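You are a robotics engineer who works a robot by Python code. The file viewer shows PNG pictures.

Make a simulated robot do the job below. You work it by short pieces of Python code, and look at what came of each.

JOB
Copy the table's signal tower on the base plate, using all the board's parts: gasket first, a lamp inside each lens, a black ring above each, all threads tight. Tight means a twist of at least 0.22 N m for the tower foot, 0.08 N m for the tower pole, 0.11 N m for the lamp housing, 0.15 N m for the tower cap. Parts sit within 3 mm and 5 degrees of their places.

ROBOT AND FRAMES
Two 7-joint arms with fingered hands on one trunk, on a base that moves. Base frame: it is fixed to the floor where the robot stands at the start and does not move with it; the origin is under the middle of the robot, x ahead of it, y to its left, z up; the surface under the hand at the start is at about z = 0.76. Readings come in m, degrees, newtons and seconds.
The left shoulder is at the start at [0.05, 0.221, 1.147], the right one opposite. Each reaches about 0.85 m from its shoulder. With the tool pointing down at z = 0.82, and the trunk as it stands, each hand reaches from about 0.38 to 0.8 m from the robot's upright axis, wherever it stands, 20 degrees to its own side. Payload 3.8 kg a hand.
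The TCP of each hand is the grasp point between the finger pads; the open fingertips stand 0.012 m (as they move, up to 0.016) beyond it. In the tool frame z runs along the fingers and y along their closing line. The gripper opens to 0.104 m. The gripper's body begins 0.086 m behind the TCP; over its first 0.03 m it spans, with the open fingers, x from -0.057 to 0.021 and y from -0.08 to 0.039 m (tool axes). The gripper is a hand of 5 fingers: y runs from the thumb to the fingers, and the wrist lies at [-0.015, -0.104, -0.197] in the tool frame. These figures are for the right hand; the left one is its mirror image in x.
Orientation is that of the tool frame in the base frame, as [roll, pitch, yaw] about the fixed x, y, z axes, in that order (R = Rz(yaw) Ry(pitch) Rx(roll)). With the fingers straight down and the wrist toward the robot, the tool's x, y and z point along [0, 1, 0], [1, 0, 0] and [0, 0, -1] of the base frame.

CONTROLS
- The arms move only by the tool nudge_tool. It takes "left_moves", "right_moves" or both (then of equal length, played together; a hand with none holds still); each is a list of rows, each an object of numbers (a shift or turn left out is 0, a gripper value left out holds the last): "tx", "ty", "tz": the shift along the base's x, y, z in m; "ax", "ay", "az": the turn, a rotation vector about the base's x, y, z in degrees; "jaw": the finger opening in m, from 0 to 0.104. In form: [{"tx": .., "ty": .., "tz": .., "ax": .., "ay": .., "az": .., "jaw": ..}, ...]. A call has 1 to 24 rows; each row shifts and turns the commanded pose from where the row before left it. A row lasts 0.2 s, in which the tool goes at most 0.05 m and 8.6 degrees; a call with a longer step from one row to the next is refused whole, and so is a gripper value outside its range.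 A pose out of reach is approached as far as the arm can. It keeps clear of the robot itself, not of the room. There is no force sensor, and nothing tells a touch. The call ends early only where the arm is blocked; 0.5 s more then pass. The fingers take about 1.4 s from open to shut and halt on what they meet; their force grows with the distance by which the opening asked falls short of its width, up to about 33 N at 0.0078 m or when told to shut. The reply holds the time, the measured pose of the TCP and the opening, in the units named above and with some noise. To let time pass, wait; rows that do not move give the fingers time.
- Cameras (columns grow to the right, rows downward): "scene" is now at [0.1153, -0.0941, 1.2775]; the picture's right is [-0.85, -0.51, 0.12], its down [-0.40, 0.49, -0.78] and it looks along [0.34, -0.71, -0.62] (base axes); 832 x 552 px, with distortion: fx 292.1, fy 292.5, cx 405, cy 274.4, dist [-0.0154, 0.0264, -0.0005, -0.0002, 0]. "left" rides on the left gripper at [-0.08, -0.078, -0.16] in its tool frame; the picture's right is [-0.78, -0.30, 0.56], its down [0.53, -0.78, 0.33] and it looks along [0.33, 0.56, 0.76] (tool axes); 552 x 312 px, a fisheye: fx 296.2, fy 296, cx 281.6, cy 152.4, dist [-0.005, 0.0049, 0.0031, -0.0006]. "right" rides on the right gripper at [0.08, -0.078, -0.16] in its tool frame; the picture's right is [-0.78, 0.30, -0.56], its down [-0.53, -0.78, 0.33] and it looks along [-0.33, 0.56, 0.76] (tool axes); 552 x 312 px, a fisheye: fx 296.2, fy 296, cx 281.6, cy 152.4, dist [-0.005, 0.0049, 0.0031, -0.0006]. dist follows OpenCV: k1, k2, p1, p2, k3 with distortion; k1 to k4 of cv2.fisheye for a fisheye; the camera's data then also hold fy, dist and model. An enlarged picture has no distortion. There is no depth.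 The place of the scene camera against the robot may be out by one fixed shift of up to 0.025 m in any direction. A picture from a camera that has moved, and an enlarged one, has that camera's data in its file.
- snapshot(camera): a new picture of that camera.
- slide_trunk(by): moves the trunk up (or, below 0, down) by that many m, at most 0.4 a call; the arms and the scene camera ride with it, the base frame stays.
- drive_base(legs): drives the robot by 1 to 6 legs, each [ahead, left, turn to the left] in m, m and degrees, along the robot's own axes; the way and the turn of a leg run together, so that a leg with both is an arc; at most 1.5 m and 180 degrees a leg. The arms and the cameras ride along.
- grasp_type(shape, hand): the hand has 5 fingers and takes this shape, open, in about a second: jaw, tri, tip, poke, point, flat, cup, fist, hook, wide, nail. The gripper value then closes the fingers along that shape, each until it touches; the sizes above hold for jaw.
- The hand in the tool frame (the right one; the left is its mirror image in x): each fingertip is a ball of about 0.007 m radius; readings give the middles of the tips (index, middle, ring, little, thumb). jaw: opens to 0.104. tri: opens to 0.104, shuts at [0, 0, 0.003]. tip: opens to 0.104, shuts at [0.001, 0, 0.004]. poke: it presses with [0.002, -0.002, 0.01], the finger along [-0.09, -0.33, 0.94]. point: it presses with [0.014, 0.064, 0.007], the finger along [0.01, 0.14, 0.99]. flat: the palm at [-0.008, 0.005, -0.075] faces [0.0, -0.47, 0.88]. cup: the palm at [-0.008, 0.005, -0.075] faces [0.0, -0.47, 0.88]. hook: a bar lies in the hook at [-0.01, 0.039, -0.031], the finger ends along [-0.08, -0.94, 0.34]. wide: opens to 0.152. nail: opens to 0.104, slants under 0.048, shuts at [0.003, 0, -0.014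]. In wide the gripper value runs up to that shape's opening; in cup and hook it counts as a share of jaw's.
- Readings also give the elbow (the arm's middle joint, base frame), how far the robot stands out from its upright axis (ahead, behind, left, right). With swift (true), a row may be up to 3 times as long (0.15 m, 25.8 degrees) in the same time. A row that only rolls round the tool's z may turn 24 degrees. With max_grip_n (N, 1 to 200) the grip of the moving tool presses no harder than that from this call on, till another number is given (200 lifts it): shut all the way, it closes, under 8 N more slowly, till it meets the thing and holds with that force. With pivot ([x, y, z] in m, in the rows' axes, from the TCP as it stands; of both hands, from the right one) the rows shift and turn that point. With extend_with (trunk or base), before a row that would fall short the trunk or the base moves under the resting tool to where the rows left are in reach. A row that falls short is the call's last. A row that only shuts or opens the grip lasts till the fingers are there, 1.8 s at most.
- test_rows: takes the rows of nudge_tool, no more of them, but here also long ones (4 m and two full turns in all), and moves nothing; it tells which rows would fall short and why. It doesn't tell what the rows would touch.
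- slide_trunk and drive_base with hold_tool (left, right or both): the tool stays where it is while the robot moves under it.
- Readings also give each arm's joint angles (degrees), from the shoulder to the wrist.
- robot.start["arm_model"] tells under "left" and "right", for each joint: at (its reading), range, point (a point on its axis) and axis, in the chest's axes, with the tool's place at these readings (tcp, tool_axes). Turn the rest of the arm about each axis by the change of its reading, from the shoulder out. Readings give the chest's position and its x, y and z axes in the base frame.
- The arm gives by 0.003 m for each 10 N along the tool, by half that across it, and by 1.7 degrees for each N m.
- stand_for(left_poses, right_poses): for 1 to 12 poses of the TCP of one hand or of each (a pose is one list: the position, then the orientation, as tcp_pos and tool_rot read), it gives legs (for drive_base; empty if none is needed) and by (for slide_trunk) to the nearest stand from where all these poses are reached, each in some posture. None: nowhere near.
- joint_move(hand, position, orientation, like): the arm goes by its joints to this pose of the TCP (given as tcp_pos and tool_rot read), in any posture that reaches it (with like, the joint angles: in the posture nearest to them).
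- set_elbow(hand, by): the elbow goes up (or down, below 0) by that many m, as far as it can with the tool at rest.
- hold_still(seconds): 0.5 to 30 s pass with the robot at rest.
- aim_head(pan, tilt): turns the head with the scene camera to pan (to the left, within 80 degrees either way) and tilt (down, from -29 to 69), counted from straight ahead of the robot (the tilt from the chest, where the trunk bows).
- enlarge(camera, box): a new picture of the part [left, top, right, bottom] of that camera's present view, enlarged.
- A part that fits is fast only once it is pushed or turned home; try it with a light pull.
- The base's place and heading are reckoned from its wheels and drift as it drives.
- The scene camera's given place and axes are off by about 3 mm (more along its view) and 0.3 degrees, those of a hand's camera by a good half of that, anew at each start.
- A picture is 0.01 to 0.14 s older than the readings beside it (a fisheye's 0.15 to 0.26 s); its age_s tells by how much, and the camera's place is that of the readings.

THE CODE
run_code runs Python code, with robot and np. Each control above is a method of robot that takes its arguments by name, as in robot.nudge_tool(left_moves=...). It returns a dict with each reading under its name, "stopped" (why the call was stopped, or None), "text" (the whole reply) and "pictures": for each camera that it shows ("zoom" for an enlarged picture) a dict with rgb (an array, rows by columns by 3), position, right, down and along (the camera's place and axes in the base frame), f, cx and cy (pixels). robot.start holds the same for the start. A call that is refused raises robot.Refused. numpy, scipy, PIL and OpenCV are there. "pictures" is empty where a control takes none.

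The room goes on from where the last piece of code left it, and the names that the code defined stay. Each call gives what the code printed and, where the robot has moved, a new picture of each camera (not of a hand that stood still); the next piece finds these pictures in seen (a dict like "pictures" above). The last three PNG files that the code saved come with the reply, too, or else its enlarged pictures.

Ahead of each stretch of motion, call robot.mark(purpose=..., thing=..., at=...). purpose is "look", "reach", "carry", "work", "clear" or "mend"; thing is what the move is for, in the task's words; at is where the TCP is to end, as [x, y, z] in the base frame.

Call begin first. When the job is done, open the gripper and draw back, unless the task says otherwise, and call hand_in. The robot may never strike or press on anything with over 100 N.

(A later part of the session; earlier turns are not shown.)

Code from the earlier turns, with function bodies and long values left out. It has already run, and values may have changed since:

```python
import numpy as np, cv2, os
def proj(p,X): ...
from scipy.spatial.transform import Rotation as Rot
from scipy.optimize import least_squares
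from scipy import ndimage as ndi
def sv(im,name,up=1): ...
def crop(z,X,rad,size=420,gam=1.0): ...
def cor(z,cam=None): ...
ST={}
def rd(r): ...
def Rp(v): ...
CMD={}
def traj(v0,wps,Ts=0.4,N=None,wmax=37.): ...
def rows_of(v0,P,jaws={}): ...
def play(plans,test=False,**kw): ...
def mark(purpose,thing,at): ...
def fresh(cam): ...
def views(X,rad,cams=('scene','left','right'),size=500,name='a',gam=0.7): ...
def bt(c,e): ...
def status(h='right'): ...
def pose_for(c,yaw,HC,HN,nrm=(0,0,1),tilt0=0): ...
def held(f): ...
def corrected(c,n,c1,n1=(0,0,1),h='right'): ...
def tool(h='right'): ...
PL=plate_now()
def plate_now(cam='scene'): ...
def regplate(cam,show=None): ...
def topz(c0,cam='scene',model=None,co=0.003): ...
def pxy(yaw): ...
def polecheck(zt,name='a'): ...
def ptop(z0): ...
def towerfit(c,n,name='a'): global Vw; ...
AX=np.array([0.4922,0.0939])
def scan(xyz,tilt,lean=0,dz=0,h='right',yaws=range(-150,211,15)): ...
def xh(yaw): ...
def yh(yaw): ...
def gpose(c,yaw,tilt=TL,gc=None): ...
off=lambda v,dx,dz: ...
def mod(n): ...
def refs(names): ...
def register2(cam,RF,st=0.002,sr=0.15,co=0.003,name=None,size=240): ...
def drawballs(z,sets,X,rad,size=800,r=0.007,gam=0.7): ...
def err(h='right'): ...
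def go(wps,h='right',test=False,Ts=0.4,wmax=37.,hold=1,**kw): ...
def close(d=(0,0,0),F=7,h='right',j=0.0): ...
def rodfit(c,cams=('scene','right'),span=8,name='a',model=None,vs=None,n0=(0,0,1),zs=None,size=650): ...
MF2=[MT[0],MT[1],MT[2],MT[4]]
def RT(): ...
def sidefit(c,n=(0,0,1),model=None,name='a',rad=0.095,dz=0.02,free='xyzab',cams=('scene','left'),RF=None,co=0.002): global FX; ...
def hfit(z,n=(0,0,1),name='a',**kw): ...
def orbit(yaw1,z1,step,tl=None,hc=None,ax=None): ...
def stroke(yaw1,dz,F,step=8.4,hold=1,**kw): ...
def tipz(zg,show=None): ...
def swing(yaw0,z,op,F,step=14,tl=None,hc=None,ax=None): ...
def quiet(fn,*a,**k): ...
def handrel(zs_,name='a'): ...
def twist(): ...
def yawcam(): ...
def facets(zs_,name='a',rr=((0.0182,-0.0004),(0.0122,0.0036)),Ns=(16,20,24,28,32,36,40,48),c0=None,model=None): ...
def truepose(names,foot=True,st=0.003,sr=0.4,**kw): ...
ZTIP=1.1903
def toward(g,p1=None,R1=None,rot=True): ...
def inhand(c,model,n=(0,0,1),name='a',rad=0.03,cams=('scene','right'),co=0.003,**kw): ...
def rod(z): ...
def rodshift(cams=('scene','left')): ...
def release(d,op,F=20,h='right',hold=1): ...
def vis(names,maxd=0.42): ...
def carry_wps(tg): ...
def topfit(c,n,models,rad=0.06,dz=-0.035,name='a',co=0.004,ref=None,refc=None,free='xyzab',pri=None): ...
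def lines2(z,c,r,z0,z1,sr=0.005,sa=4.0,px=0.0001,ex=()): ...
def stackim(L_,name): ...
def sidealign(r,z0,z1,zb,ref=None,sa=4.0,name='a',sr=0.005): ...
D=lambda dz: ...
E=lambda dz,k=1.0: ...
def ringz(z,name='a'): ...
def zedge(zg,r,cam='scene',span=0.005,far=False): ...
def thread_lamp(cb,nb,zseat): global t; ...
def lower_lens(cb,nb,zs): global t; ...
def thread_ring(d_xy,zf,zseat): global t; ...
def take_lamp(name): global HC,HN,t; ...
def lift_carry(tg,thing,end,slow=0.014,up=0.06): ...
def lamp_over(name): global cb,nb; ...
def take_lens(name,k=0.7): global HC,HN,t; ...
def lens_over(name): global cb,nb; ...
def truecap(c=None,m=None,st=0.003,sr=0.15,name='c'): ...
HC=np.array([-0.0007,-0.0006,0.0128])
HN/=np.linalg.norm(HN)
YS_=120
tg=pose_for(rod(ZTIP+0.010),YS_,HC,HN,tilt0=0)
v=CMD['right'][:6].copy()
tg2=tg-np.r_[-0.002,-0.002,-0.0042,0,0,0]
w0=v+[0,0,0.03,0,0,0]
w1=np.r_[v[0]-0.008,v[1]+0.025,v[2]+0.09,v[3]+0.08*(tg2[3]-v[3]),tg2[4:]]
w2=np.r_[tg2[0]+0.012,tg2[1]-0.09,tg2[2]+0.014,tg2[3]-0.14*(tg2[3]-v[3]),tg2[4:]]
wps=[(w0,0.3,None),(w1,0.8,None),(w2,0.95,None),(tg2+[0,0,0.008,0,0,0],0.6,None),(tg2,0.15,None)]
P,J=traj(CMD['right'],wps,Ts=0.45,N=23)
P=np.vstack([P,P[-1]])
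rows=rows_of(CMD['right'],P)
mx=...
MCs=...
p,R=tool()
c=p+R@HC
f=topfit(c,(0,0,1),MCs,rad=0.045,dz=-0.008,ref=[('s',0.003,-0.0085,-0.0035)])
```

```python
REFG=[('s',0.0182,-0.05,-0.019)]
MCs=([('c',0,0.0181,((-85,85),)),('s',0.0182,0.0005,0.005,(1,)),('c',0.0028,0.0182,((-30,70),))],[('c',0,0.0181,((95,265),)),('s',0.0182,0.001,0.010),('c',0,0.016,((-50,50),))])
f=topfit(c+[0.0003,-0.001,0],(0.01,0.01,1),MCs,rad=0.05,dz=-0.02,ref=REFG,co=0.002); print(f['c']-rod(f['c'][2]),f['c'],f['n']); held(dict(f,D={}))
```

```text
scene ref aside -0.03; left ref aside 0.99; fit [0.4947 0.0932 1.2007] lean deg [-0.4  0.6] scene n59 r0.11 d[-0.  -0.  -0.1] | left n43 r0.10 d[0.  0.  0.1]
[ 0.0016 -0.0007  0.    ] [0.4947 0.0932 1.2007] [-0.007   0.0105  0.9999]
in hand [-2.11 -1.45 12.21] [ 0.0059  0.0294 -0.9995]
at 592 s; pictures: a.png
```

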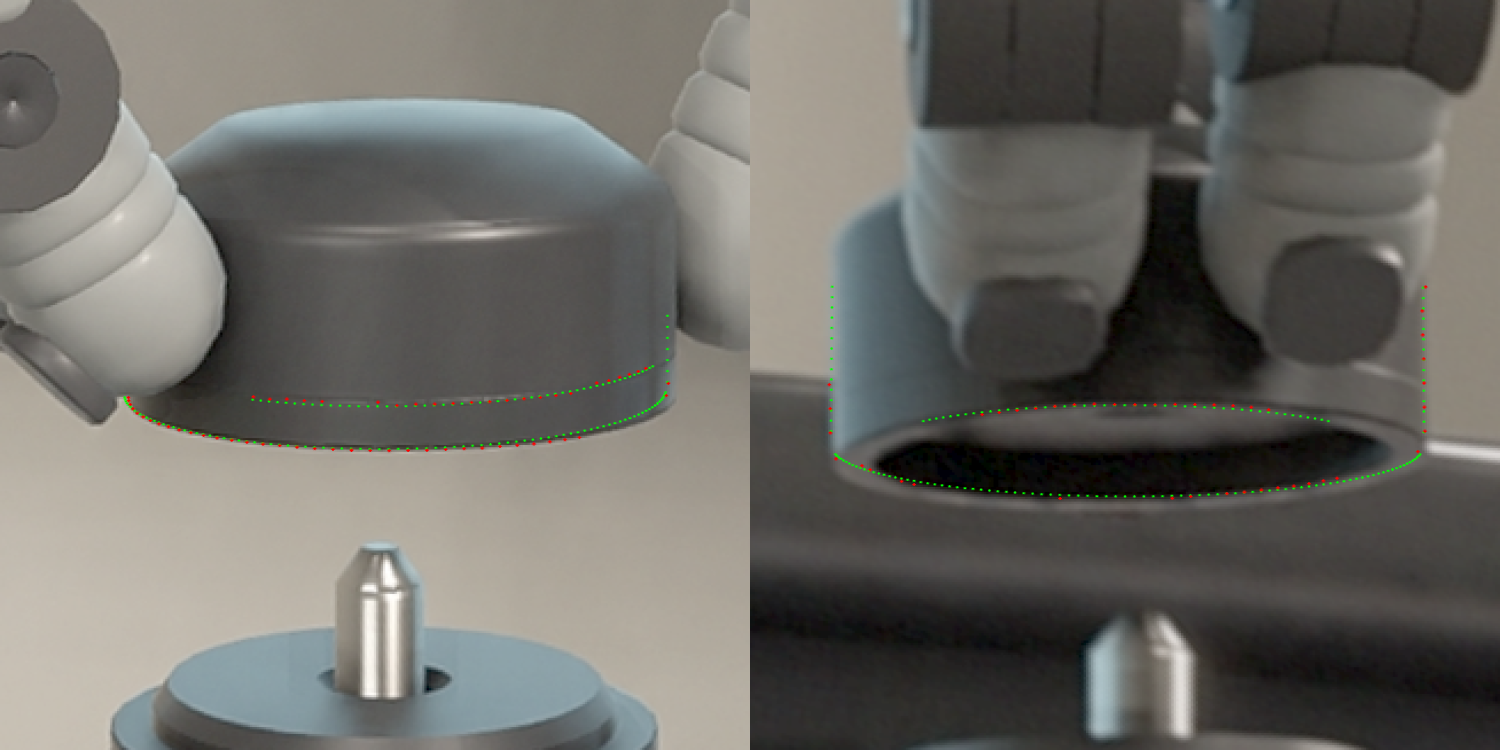

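```python
c0=rod(1.2005)+[0.0015,-0.0011,0]; t=corrected(c0,[0.012,0.010,1],c0-0.85*np.array([0.0015,-0.0011,0])); print(t)
go([(D(-0.008),0.06,None),(D(-0.0160),0.035,None)],hold=2); print(np.array(ST['right_fingertips'])[[0,1,4]])
_=views([*AX,1.185],0.035,size=750,name='b',cams=('scene','left'))
```

```text
[  0.4929   0.0967   1.2173 119.9993  -0.71    -0.9545]
right t 595.0 pos [0.4905 0.0925 1.1975] par [119.97  -0.72  -1.22] err mm [-2.3 -4.2 -3.8] deg [ 0.24  0.12 -0.03] gap 0.0309 q [120  -2 -79  38 134 -99 -66] stopped: None
[[ 0.009   0.0209  0.0044]
 [-0.0083  0.022   0.0041]
 [-0.0003 -0.0242  0.0026]]
at 595 s; pictures: scene, right, b.png
```

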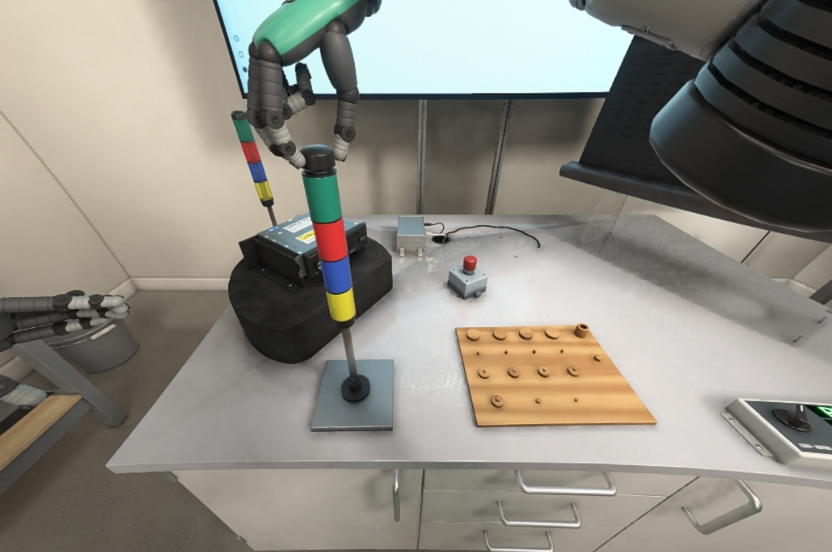

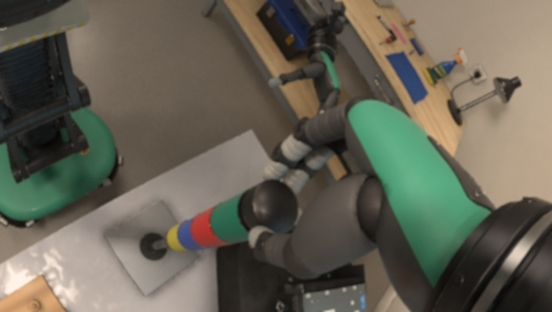

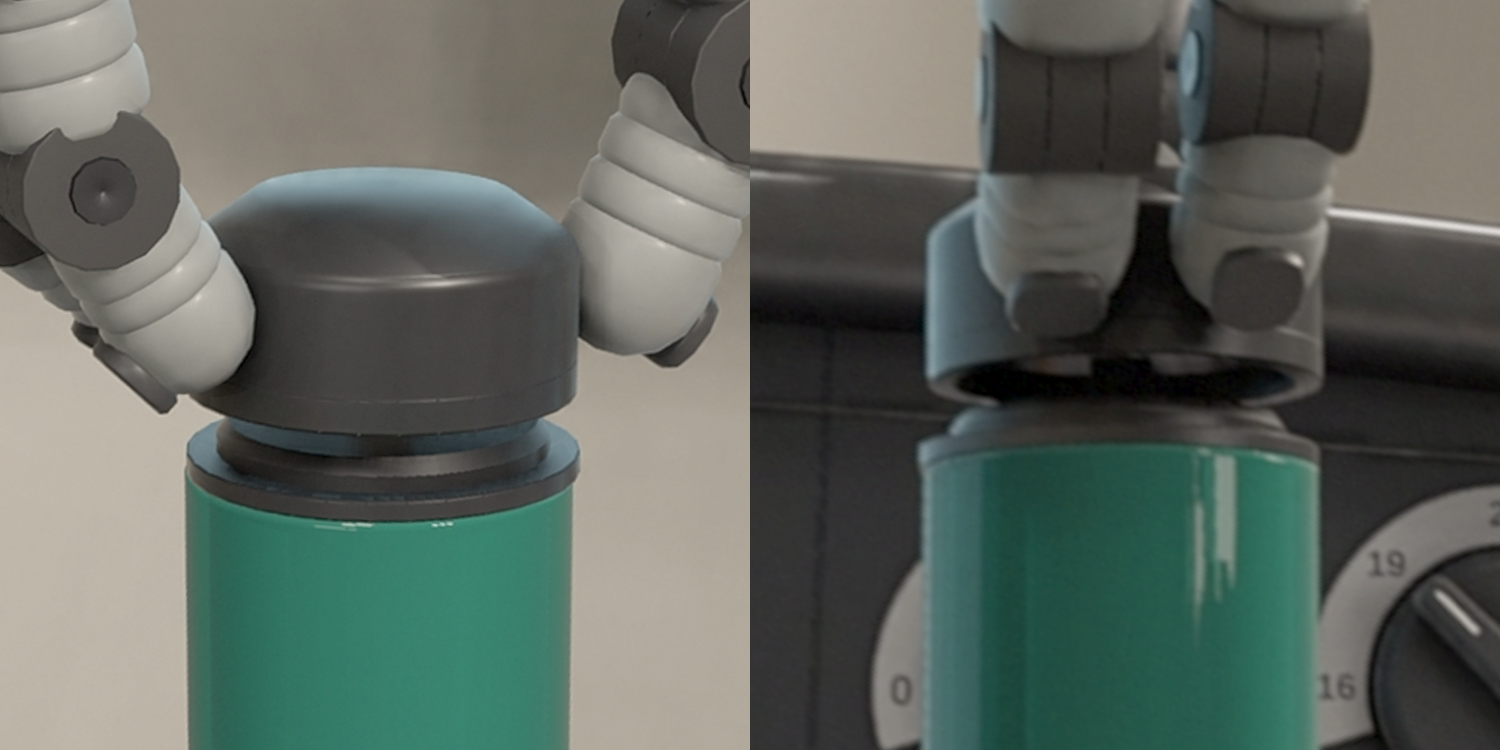

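```python
def capz(show=None,zlo=1.196,zhi=1.222):
    fx=quiet(register2,'scene',RT(),st=0.0005,sr=0.05); z=fx(views([*AX,1.18],0.04,cams=('scene',),name=None)['scene']); zc=cor(z); o=zc['position']; c=rod(1.18)
    d=(o-c)*[1,1,0]; d/=np.linalg.norm(d); e=np.cross([0,0,1.],d); I=ndi.gaussian_filter(np.sqrt(z['rgb'].astype(np.float32)+4),(0.8,0.8,0))
    def prof(P):
        uv=proj(zc,P.reshape(-1,3)); return np.stack([ndi.map_coordinates(I[...,k],uv.T[::-1],order=1).reshape(P.shape[:2]) for k in range(3)],2)
    # sideways place of the green lens
    s=np.arange(-0.026,0.026,0.00004); zz=np.linspace(1.152,1.168,12); V=prof(np.r_[c[:2],0]+s[:,None,None]*e+zz[None,:,None]*np.array([0,0,1.])).mean(1); g=V[:,0]-V[:,1]
    G=ndi.gaussian_filter1d(g,4,order=1); u=(s[np.argmin(G[:len(s)//2])]+s[len(s)//2+np.argmax(G[len(s)//2:])])/2; c=c+u*e
    th=np.radians(np.linspace(-25,25,21)); ring=lambda r,zz,sg:np.r_[c[:2],0]+r*(sg*np.cos(th)[None,:,None]*d+np.sin(th)[None,:,None]*e)+zz[:,None,None]*np.array([0,0,1.])
    zz=np.arange(1.172,1.180,0.00002); V=prof(ring(0.0183,zz,1)).mean(1); zg=zz[np.argmin(ndi.gaussian_filter1d(V[:,1],6,order=1))]
    zz=np.arange(zlo,zhi,0.00002); V=prof(ring(0.011,zz,-1)).mean(1); zt=zz[np.argmax(ndi.gaussian_filter1d(V[:,0]-0.6*V[:,2],6,order=1))]
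    print('tower aside mm',round(u*1e3,2),'green top',round(zg,5),'cap top',round(zt,5),'above green mm',round((zt-zg)*1e3,2))
    if show: sv(crop(zc,[*AX,1.185],0.035,750,0.7)['rgb'],show)
    return zt-zg
h0=capz(); capz()
t=CMD['right'][:6].copy(); go([(D(-0.0028),0.025,None)],hold=2); print(np.array(ST['right_fingertips'])[[0,1,4]]); h1=capz()
_=views([*AX,1.185],0.035,size=750,name='b',cams=('scene','left'))
```

```text
tower aside mm -0.02 green top 1.17588 cap top 1.20256 above green mm 26.68
tower aside mm -0.02 green top 1.17588 cap top 1.20256 above green mm 26.68
right t 596.5 pos [0.4917 0.0935 1.1955] par [120.01  -0.76  -1.25] err mm [-1.2 -3.2 -3. ] deg [0.29 0.1  0.02] gap 0.0309 q [119  -2 -79  39 134 -99 -66] stopped: None
[[ 0.0087  0.0211  0.004 ]
 [-0.0083  0.022   0.0041]
 [-0.0003 -0.0242  0.0026]]
tower aside mm 0.28 green top 1.1759 cap top 1.20116 above green mm 25.26
at 597 s; pictures: scene, b.png
```

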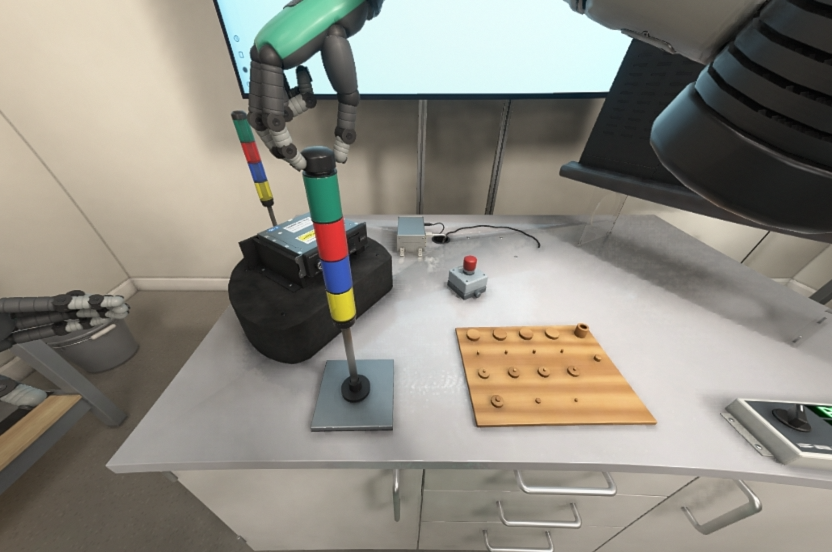

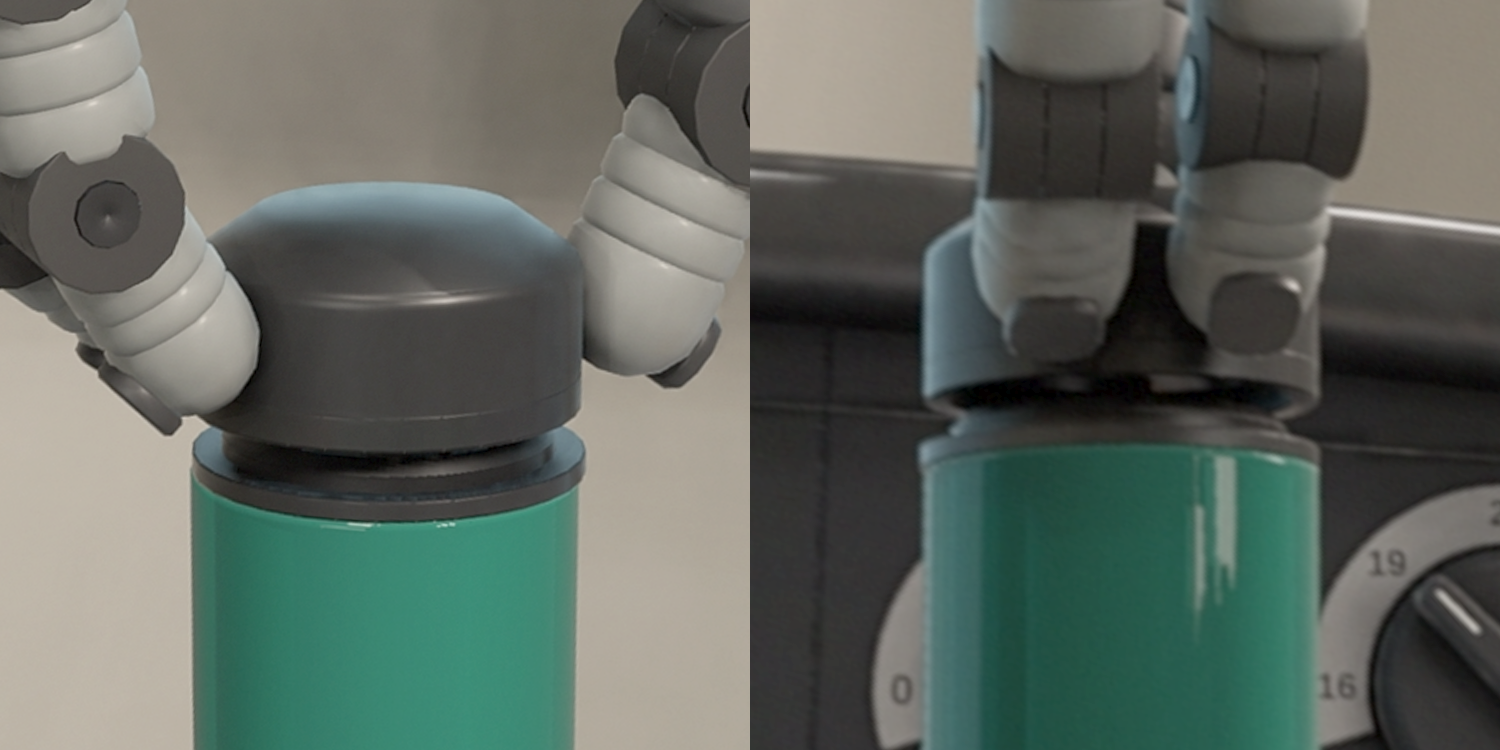

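```python
HC=np.array([-0.0008,-0.0005,0.0035]); v=CMD['right'][:6]; AX120=v[:2]+(Rp(v)@HC)[:2]+[-0.0003,0.0002]; print(AX120)
AXc=np.array([0.4930+0.0018,0.0939+0.0026]); print(AXc)
mark('work','tower cap',[*AX,1.194]); stroke(-55,-0.0012,5,step=8.4,hold=2,tl=(-0.3,-0.7))
h2=capz(); _=views([*AX,1.185],0.035,size=650,name='b'); plate_now()
```

```text
[0.4935 0.097 ]
[0.4948 0.0965]
right t 601.4 pos [0.4919 0.0926 1.1931] par [-55.12  -0.14  -0.91] err mm [-3.8 -4.  -4.2] deg [-0.08 -0.25 -0.12] gap 0.0304 q [ 138  -17 -102   48   97 -115  108] stopped: None
[[ 0.0088  0.0214  0.0039]
 [-0.0091  0.0218  0.0032]
 [-0.0003 -0.0242  0.0026]]
tower aside mm 0.72 green top 1.17588 cap top 1.20044 above green mm 24.56
plate [ 0.07 -0.23] -0.02 inliers 110
at 601 s; pictures: scene, right, b.png
```

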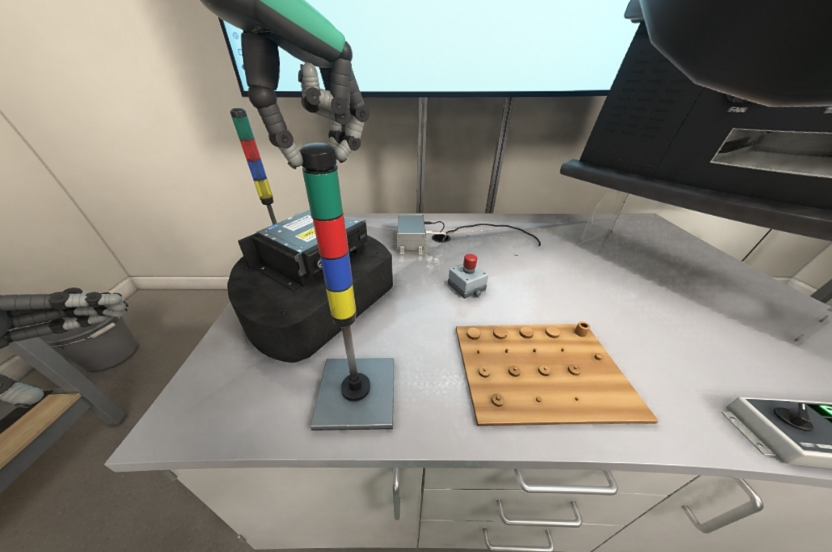

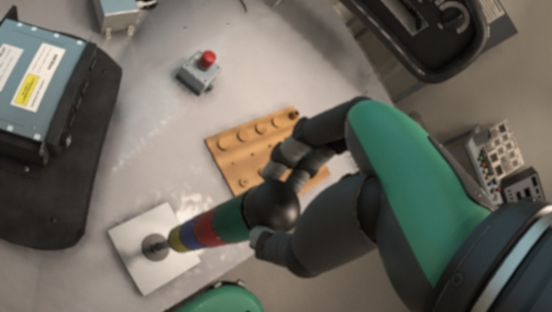

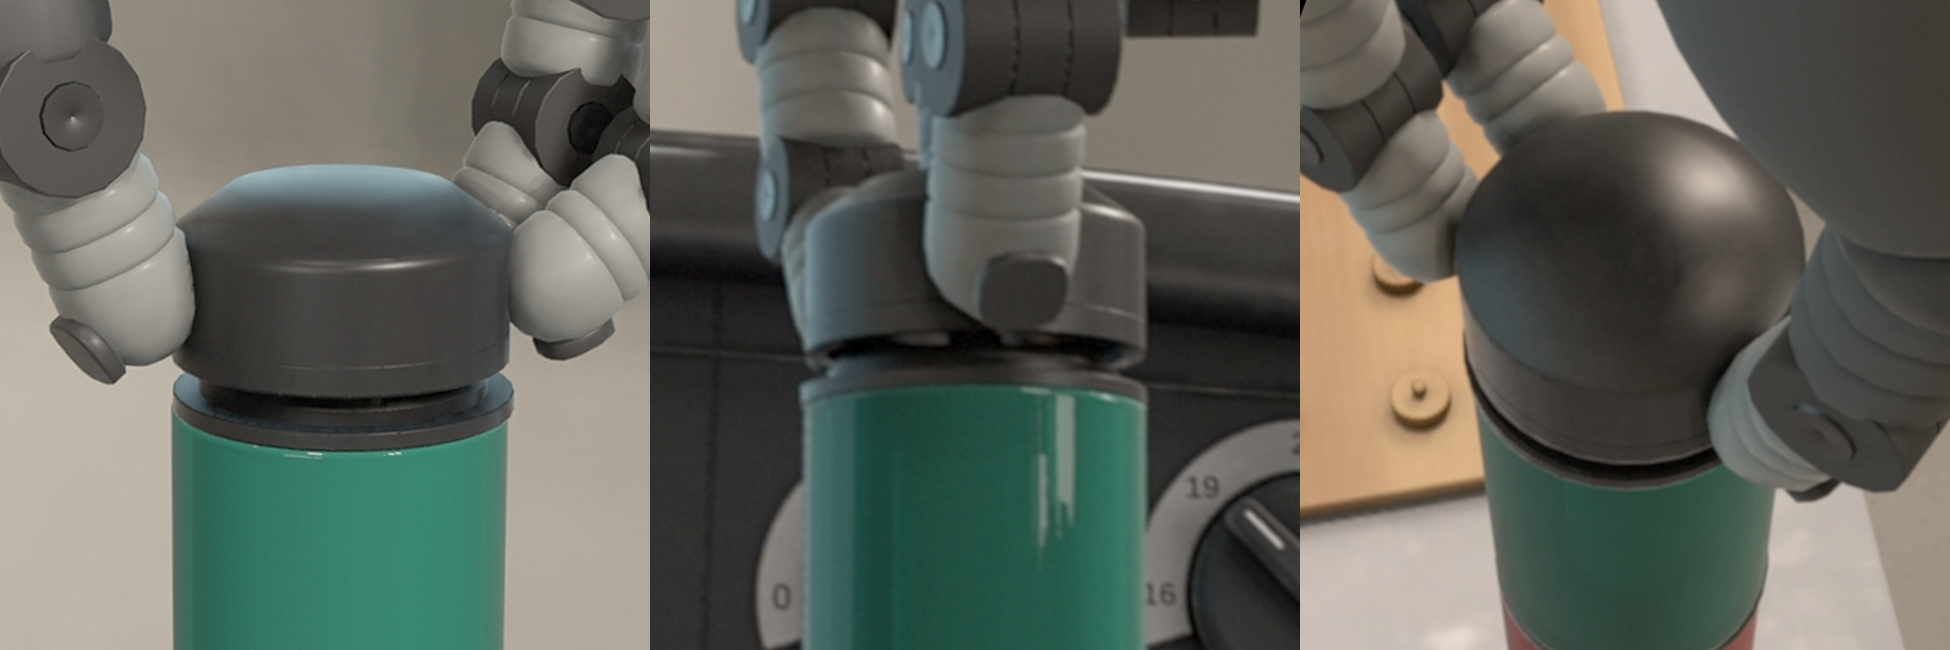

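```python
AXa=np.array([0.4936,0.0971]); AXb=np.array([0.4946,0.0972]); HS=[h1,h2]
def turn_cap(y0=120,y1=-50,F=5,step=10):
    swing(y0,CMD['right'][2],0.052,F,step=14,tl=(0,-0.3),ax=AXa); h=capz()
    stroke(y1,-0.0015*(y0-y1)/360,F,step=step,hold=1,tl=(0,-0.3),ax=AXb); HS.append(capz()); print('sank mm',round((HS[-2]-HS[-1])*1e3,2))
turn_cap(); _=views([*AX,1.185],0.035,size=650,name='b'); plate_now()
```

```text
right t 606.9 pos [0.4898 0.0943 1.1908] par [120.07  -0.05  -0.61] err mm [-2.9 -2.8 -6.5] deg [0.29 0.11 0.07] gap 0.0308 q [ 116   -4  -69   38  123 -103  -64] stopped: None
[[ 0.0094  0.0203  0.0043]
 [-0.0079  0.0219  0.0037]
 [-0.0003 -0.0242  0.0026]]
tower aside mm 0.1 green top 1.17598 cap top 1.20056 above green mm 24.58
right t 611.2 pos [0.4935 0.0936 1.1911] par [-50.23  -0.18  -0.34] err mm [-2.  -3.7 -5.5] deg [-0.14  0.11 -0.23] gap 0.0301 q [ 137  -14  -99   52   95 -114  106] stopped: None
[[ 0.0094  0.0203  0.0043]
 [-0.0094  0.0222  0.0043]
 [-0.001  -0.0236  0.003 ]]
tower aside mm 0.48 green top 1.1758 cap top 1.19964 above green mm 23.84
sank mm 0.72
plate [-0.05 -0.33] -0.0 inliers 106
at 611 s; pictures: scene, right, b.png
```

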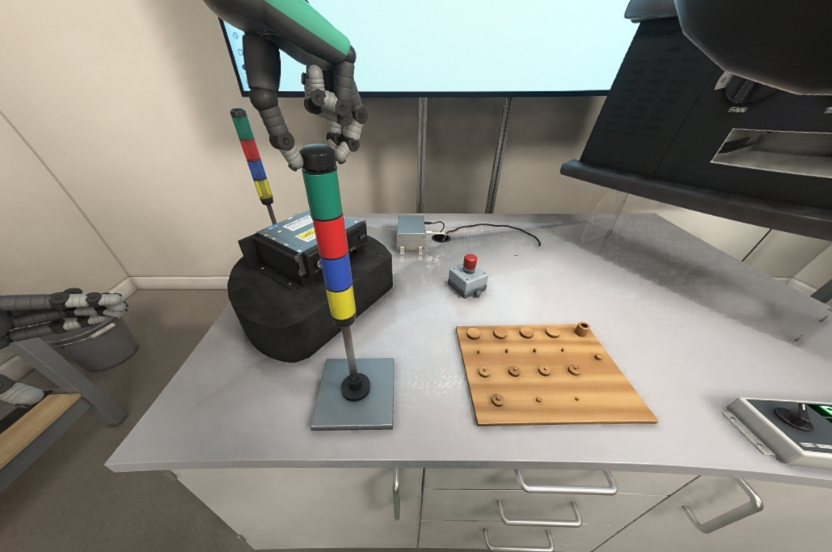

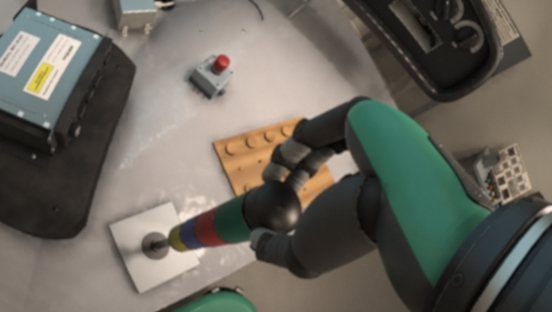

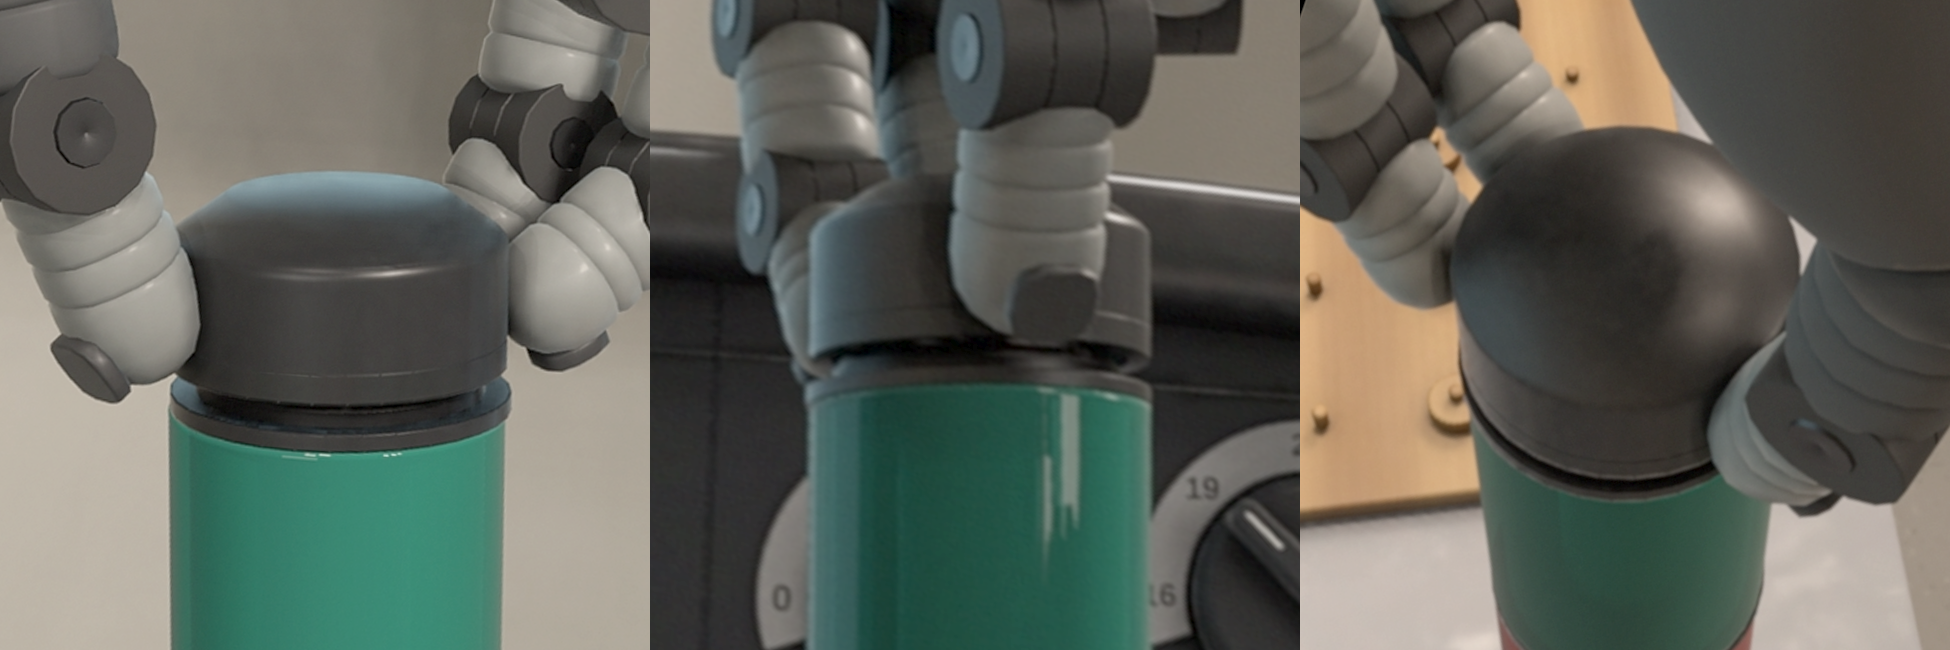

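```python
def turn_cap(y0=120,y1=-50,F=5,step=10,up=0):
    swing(y0,CMD['right'][2]+up,0.052,F,step=14,tl=(0,-0.3),ax=AXa); h=capz()
    stroke(y1,-0.0015*(y0-y1)/360,F,step=step,hold=1,tl=(0,-0.3),ax=AXb); HS.append(capz()); print('sank mm',round((HS[-2]-HS[-1])*1e3,2))
AXb=np.array([0.4949,0.0975])
for i in range(3):
    turn_cap(up=0.0012 if i==0 else 0); x=plate_now()
    if HS[-2]-HS[-1]<0.00058 or abs(x[2]-PL[2])>0.5 or np.linalg.norm(x[:2]-PL[:2])>0.0012 or ST['stopped']: break
_=views([*AX,1.185],0.035,size=650,name='b')
```

```text
right t 617.3 pos [0.4915 0.0924 1.1938] par [120.13  -0.07  -0.47] err mm [-1.2 -4.7 -4. ] deg [0.18 0.02 0.13] gap 0.0267 q [ 116   -4  -70   37  124 -103  -64] stopped: None
[[ 0.0098  0.0189  0.0043]
 [-0.009   0.0213  0.0036]
 [-0.0006 -0.0257  0.0027]]
tower aside mm 0.62 green top 1.17618 cap top 1.19998 above green mm 23.8
right t 621.3 pos [0.4944 0.0935 1.1927] par [-49.85   0.16  -0.5 ] err mm [-1.4 -4.2 -4.3] deg [-0.06 -0.25  0.15] gap 0.0262 q [ 138  -14 -100   53   96 -113  106] stopped: None
[[ 0.0088  0.0182  0.0054]
 [-0.0087  0.0206  0.004 ]
 [-0.0006 -0.0257  0.0027]]
tower aside mm 0.14 green top 1.17602 cap top 1.19914 above green mm 23.12
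sank mm 0.72
plate [ 0.03 -0.29] -0.0 inliers 108
right t 627.0 pos [0.4896 0.0929 1.1949] par [119.8   -0.07  -0.72] err mm [-3.1 -4.2 -2.1] deg [ 0.4   0.15 -0.2 ] gap 0.0283 q [ 119   -3  -75   37  130 -101  -64] stopped: None
[[ 0.0082  0.0209  0.0039]
 [-0.009   0.0219  0.0044]
 [ 0.0008 -0.0232  0.0024]]
tower aside mm 0.24 green top 1.17614 cap top 1.19922 above green mm 23.08
right t 631.1 pos [0.494  0.0933 1.193 ] par [-50.1   -0.09  -0.53] err mm [-1.8 -4.3 -3.4] deg [-0.23 -0.08 -0.1 ] gap 0.0288 q [ 139  -14 -102   52   98 -112  106] stopped: None
[[ 0.0088  0.0196  0.0034]
 [-0.0091  0.0216  0.0035]
 [ 0.001  -0.0238  0.0036]]
tower aside mm 0.86 green top 1.176 cap top 1.1984 above green mm 22.4
sank mm 0.72
plate [-0.06 -0.32] -0.0 inliers 110
right t 636.8 pos [0.4907 0.093  1.1939] par [120.09  -0.07  -0.53] err mm [-2.  -4.1 -2.5] deg [0.23 0.05 0.09] gap 0.0288 q [ 117   -3  -72   37  126 -102  -64] stopped: None
[[ 0.0086  0.022   0.0038]
 [-0.0077  0.0229  0.0044]
 [ 0.0003 -0.0229  0.0035]]
tower aside mm -0.0 green top 1.17584 cap top 1.19838 above green mm 22.54
right t 640.8 pos [0.4935 0.0931 1.1926] par [-49.9   -0.16  -0.4 ] err mm [-2.4 -4.5 -3. ] deg [-0.18  0.05  0.1 ] gap 0.0284 q [ 137  -14  -99   52   95 -113  106] stopped: None
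[[ 0.0086  0.022   0.0038]
 [-0.0077  0.0229  0.0044]
 [-0.0009 -0.0245  0.0034]]
tower aside mm 0.68 green top 1.17608 cap top 1.1977 above green mm 21.62
sank mm 0.78
plate [ 0.03 -0.26] -0.01 inliers 103
at 641 s; pictures: scene, b.png
```

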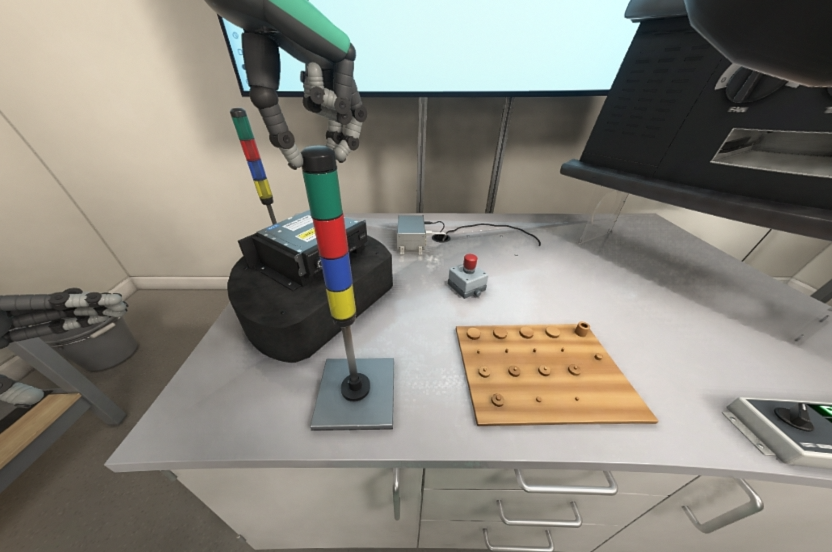

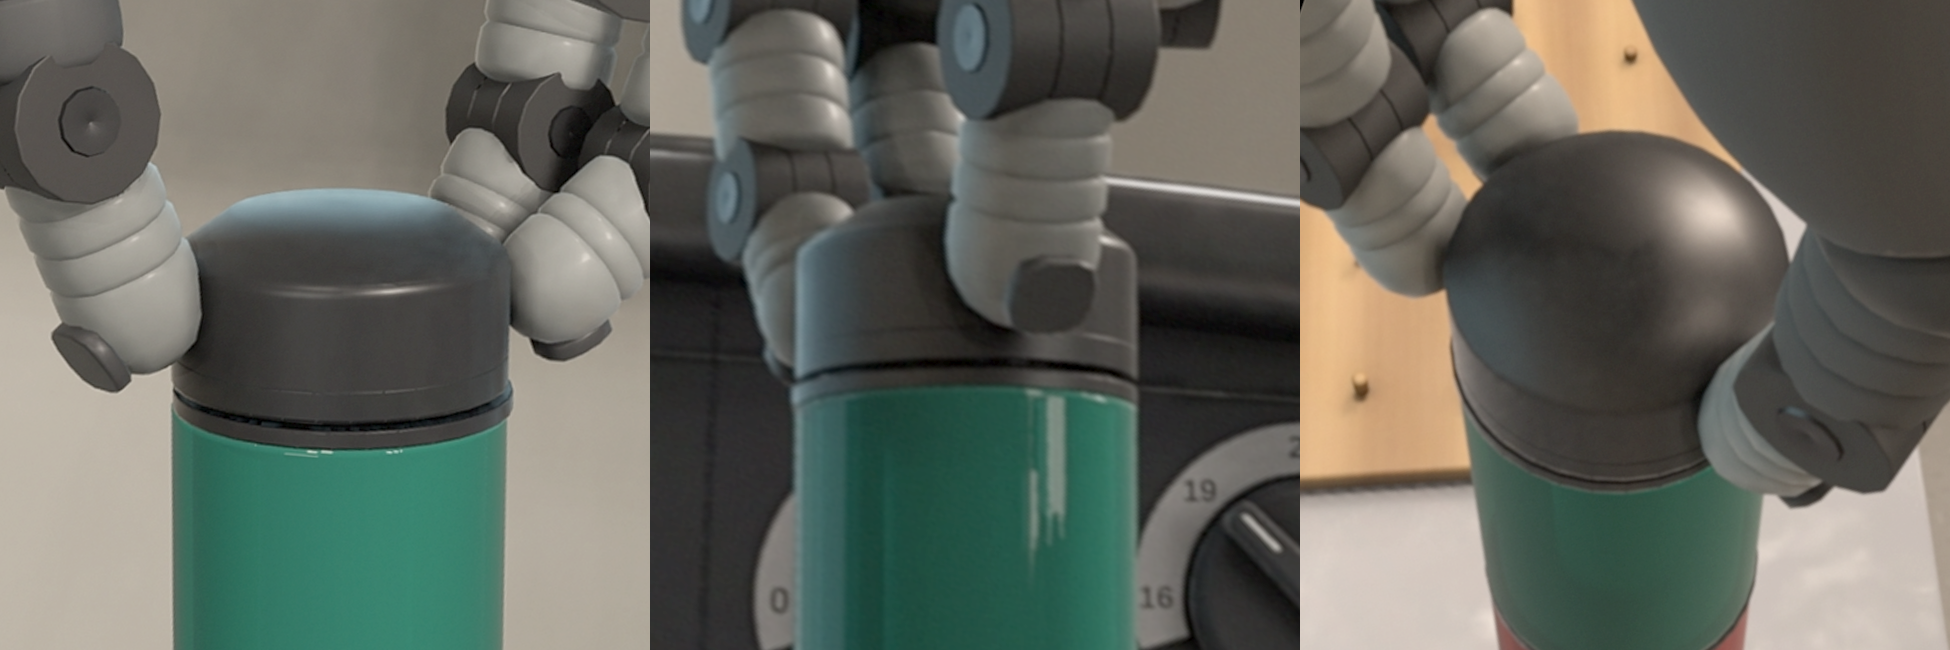

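```python
AXb=np.array([0.4949,0.0978]); turn_cap(up=-0.002); x=plate_now()
_=views([*AX,1.18],0.028,size=750,name='b',cams=('scene','left'))
```

```text
right t 646.5 pos [0.4905 0.0937 1.1908] par [120.07  -0.1   -0.74] err mm [-2.1 -3.4 -2.9] deg [0.43 0.13 0.07] gap 0.031 q [ 117   -3  -70   38  125 -102  -64] stopped: None
[[ 0.0083  0.0221  0.0034]
 [-0.0077  0.0229  0.0044]
 [-0.0009 -0.0245  0.0034]]
tower aside mm -0.1 green top 1.176 cap top 1.19774 above green mm 21.74
right t 650.7 pos [0.4944 0.0946 1.1908] par [-49.8    0.19  -0.27] err mm [-1.4 -3.4 -2.1] deg [ 0.15 -0.13  0.2 ] gap 0.0303 q [ 138  -14 -101   53   97 -112  106] stopped: None
[[ 0.0088  0.021   0.0041]
 [-0.0075  0.0224  0.0042]
 [-0.0008 -0.0243  0.0031]]
tower aside mm 0.72 green top 1.17634 cap top 1.19708 above green mm 20.74
sank mm 0.88
plate [-0.01 -0.3 ] -0.0 inliers 115
at 651 s; pictures: scene, b.png
```

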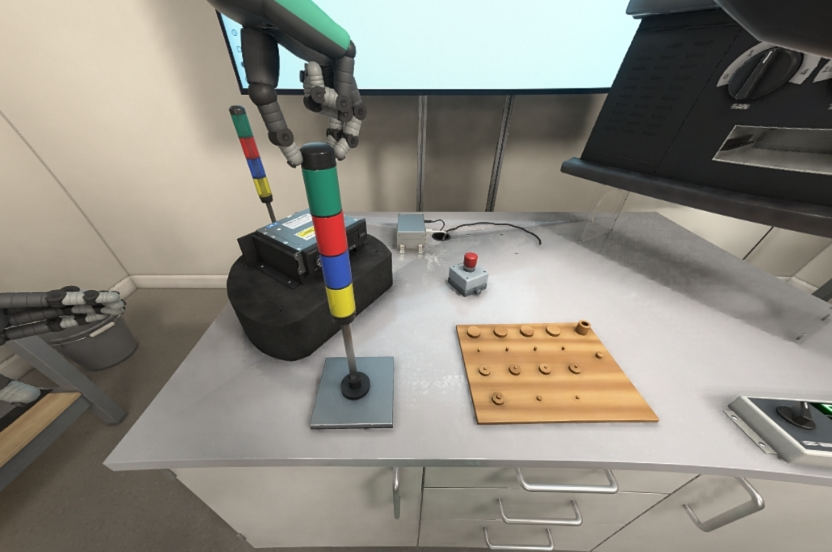

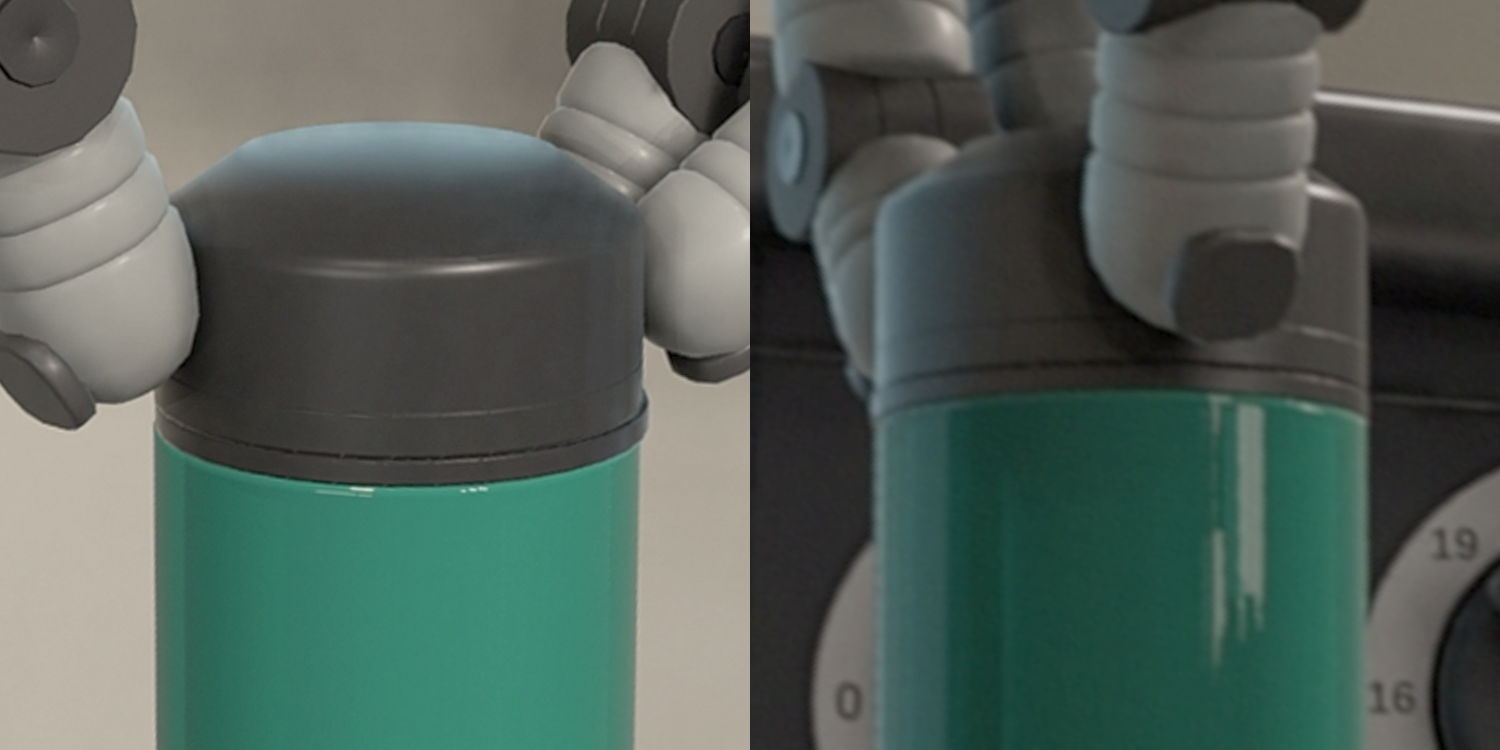

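```python
def lensx():
    out={}
    for cam in ('scene','left'):
        fx=quiet(register2,cam,[(np.r_[AX,0.7769],MF2)],st=0.0005 if cam=='scene' else 0.0015,sr=0.03 if cam=='scene' else 0.05); z=fx(views([*AX,1.16],0.035,cams=(cam,),name=None)[cam]); zc=cor(z); o=zc['position']; c=rod(1.16)
        d=(o-c)*[1,1,0]; d/=np.linalg.norm(d); e=np.cross([0,0,1.],d); I=ndi.gaussian_filter(np.sqrt(z['rgb'].astype(np.float32)+4),(0.8,0.8,0))
        s=np.arange(-0.026,0.026,0.00004); zz=np.linspace(1.148,1.168,12); P=np.r_[c[:2],0]+s[:,None,None]*e+zz[None,:,None]*np.array([0,0,1.]); uv=proj(zc,P.reshape(-1,3))
        V=np.stack([ndi.map_coordinates(I[...,k],uv.T[::-1],order=1).reshape(P.shape[:2]) for k in range(3)],2).mean(1); G=ndi.gaussian_filter1d(V[:,0]-V[:,1],5,order=1); m=np.abs(np.abs(s)-0.0182)<0.003
        out[cam]=((s[np.argmin(np.where(m&(s<0),G,0))]+s[np.argmax(np.where(m&(s>0),G,0))])/2,e[:2])
    u=np.array([out[k][0] for k in out]); d=np.linalg.solve([out[k][1] for k in out],u); print('lens aside mm',(u*1e3).round(2),'xy',(d*1e3).round(2)); return d
def shot(n=4):
    cs=[fresh('right') for i in range(n)]; c=dict(cs[-1]); c['g']=np.mean([cv2.cvtColor(np.ascontiguousarray(x['rgb']),cv2.COLOR_RGB2GRAY).astype(np.float32) for x in cs],0); return c
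KF=np.array([[296.2,0,281.6],[0,296,152.4],[0,0,1.]]); DF=np.array([-0.005,0.0049,0.0031,-0.0006])
def camturn(A,B,name=None):
    """turn and shift of the right camera from picture A to picture B, from the still room alone"""
    a8,b8=[np.clip(255*(x['g']/255)**0.7*(A['g'].mean()/x['g'].mean())**0.7,0,255).astype(np.uint8) for x in (A,B)]
    M=np.full(a8.shape,255,np.uint8); cv2.fillPoly(M,[np.array([[225,170],[255,100],[350,82],[420,110],[552,185],[552,312],[225,312]])],0); cv2.line(M,(150,245),(260,210),0,70)
    p=cv2.goodFeaturesToTrack(a8,400,0.004,6,mask=M); q,st,_=cv2.calcOpticalFlowPyrLK(a8,b8,p,None,winSize=(17,17),maxLevel=2,criteria=(3,60,0.001)); ok=st[:,0]==1; p,q=p[ok],q[ok]
    def rays(p): n=cv2.fisheye.undistortPoints(p.astype(np.float64),KF,DF)[:,0]; r=np.c_[n,np.ones(len(n))]; return r/np.linalg.norm(r,axis=1,keepdims=True)@np.array([A['right'],A['down'],A['along']])
    ra,rb=rays(p),rays(q); o=A['position']; s=np.where(ra[:,2]<-0.1,(0.77-o[2])/np.minimum(ra[:,2],-0.1),1.5); X=o+s[:,None]*ra
    offt=(X[:,0]<0.385)|(X[:,1]>0.43); s=np.where(offt&(ra[:,2]<-0.1),np.minimum(2.5,(0.2-o[2])/np.minimum(ra[:,2],-0.1)),np.minimum(s,1.5)); X=s[:,None]*ra
    def f(v):
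        Y=X-v[3:]; Y/=np.linalg.norm(Y,axis=1,keepdims=True); return np.r_[((Y-Rot.from_rotvec(v[:3]).apply(rb))*296).ravel(),v[3:]/0.01]
    r=least_squares(f,np.zeros(6),loss='cauchy',f_scale=0.08,x_scale=[1e-3]*6); e=np.linalg.norm(r.fun[:-3].reshape(-1,3),axis=1)
    print('camera turn deg',np.degrees(r.x[:3]).round(3),'shift mm',(r.x[3:]*1e3).round(2),'points',len(e),'good',(e<0.2).sum(),'median px',np.median(e).round(3))
    if name:
        im=cv2.resize(A['rgb'],None,fx=2,fy=2).copy()
        for u,w,k in zip(p[:,0],q[:,0],e): cv2.line(im,tuple((u*2).astype(int)),tuple((u*2+(w-u)*10).astype(int)),(0,255,0) if k<0.2 else (255,0,0),2)
        sv(im,name)
    return np.degrees(r.x[2])
lensx(); lensx(); A=shot(); B=shot(); camturn(A,B,'c')
```

```text
lens aside mm [1.6  0.42] xy [ 0.29 -1.58]
lens aside mm [1.56 0.38] xy [ 0.32 -1.53]
camera turn deg [0. 0. 0.] shift mm [0. 0. 0.] points 395 good 395 median px 0.0
at 651 s; pictures: c.png
```

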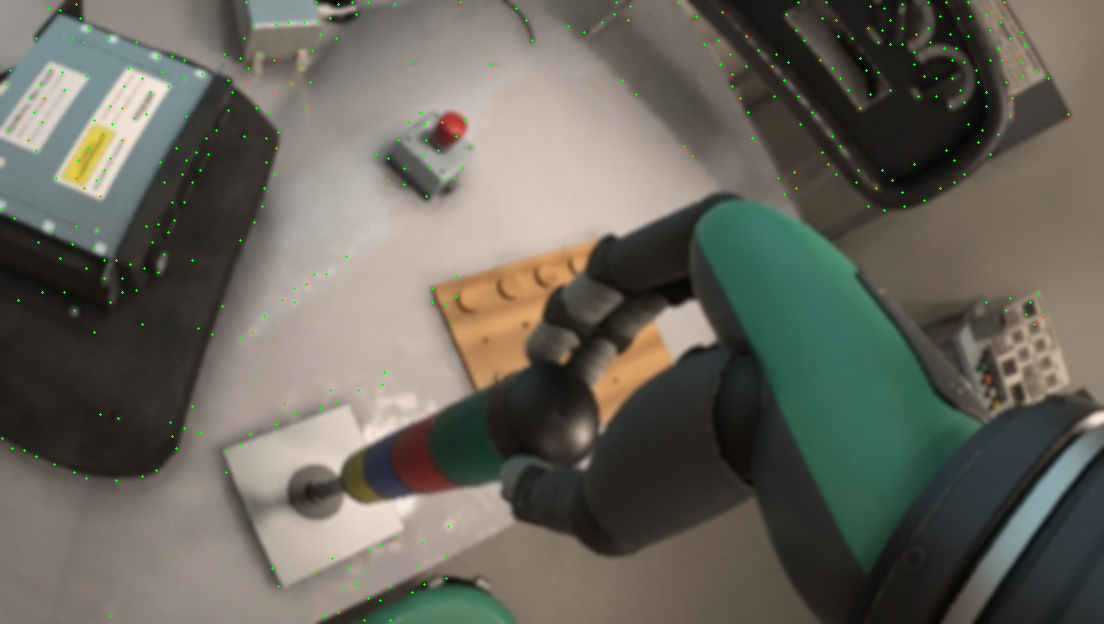

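```python
A=shot(1); rd(robot.nudge_tool(right_moves=[{'jaw':0.052}],max_grip_n=5)); B=shot(1); camturn(A,B); d0=lensx(); capz()
v=CMD['right'][:6].copy(); P=orbit(110,v[2]-0.0007,14,(0,-0.3),None,AXa+[0.0002,0.0001]); P=np.vstack([P,P[-1]]); rows=rows_of(v,P,{}); rows[-1]={'jaw':0.0}
r=rd(robot.nudge_tool(right_moves=rows,swift=True,max_grip_n=5)); CMD['right'][:6]=P[-1]; status(); print(np.array(ST['right_fingertips'])[[0,1,4]])
print('rest',d0,'now',lensx()-d0); capz()
```

```text
camera turn deg [-0.04   0.042 -0.132] shift mm [ 0.58 -0.17 -0.22] points 395 good 223 median px 0.163
lens aside mm [0.24 0.56] xy [-0.44 -0.38]
tower aside mm -0.0 green top 1.17594 cap top 1.197 above green mm 21.06
right t 657.4 pos [0.4905 0.0938 1.1877] par [110.01  -0.05  -0.6 ] err mm [-2.4 -3.6 -4.5] deg [0.3  0.06 0.01] gap 0.0305 q [113   2 -66  49 118 -96 -51] stopped: None
[[ 0.008   0.0214  0.0041]
 [-0.0084  0.0226  0.0039]
 [-0.0005 -0.0239  0.0035]]
lens aside mm [0.34 0.62] xy [-0.45 -0.49]
rest [-0.0004 -0.0004] now [-0.     -0.0001]
tower aside mm -0.0 green top 1.17608 cap top 1.19696 above green mm 20.88
at 657 s; pictures: scene, right, 2280_zoom.png, 2281_zoom.png, 2282_zoom.png
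```

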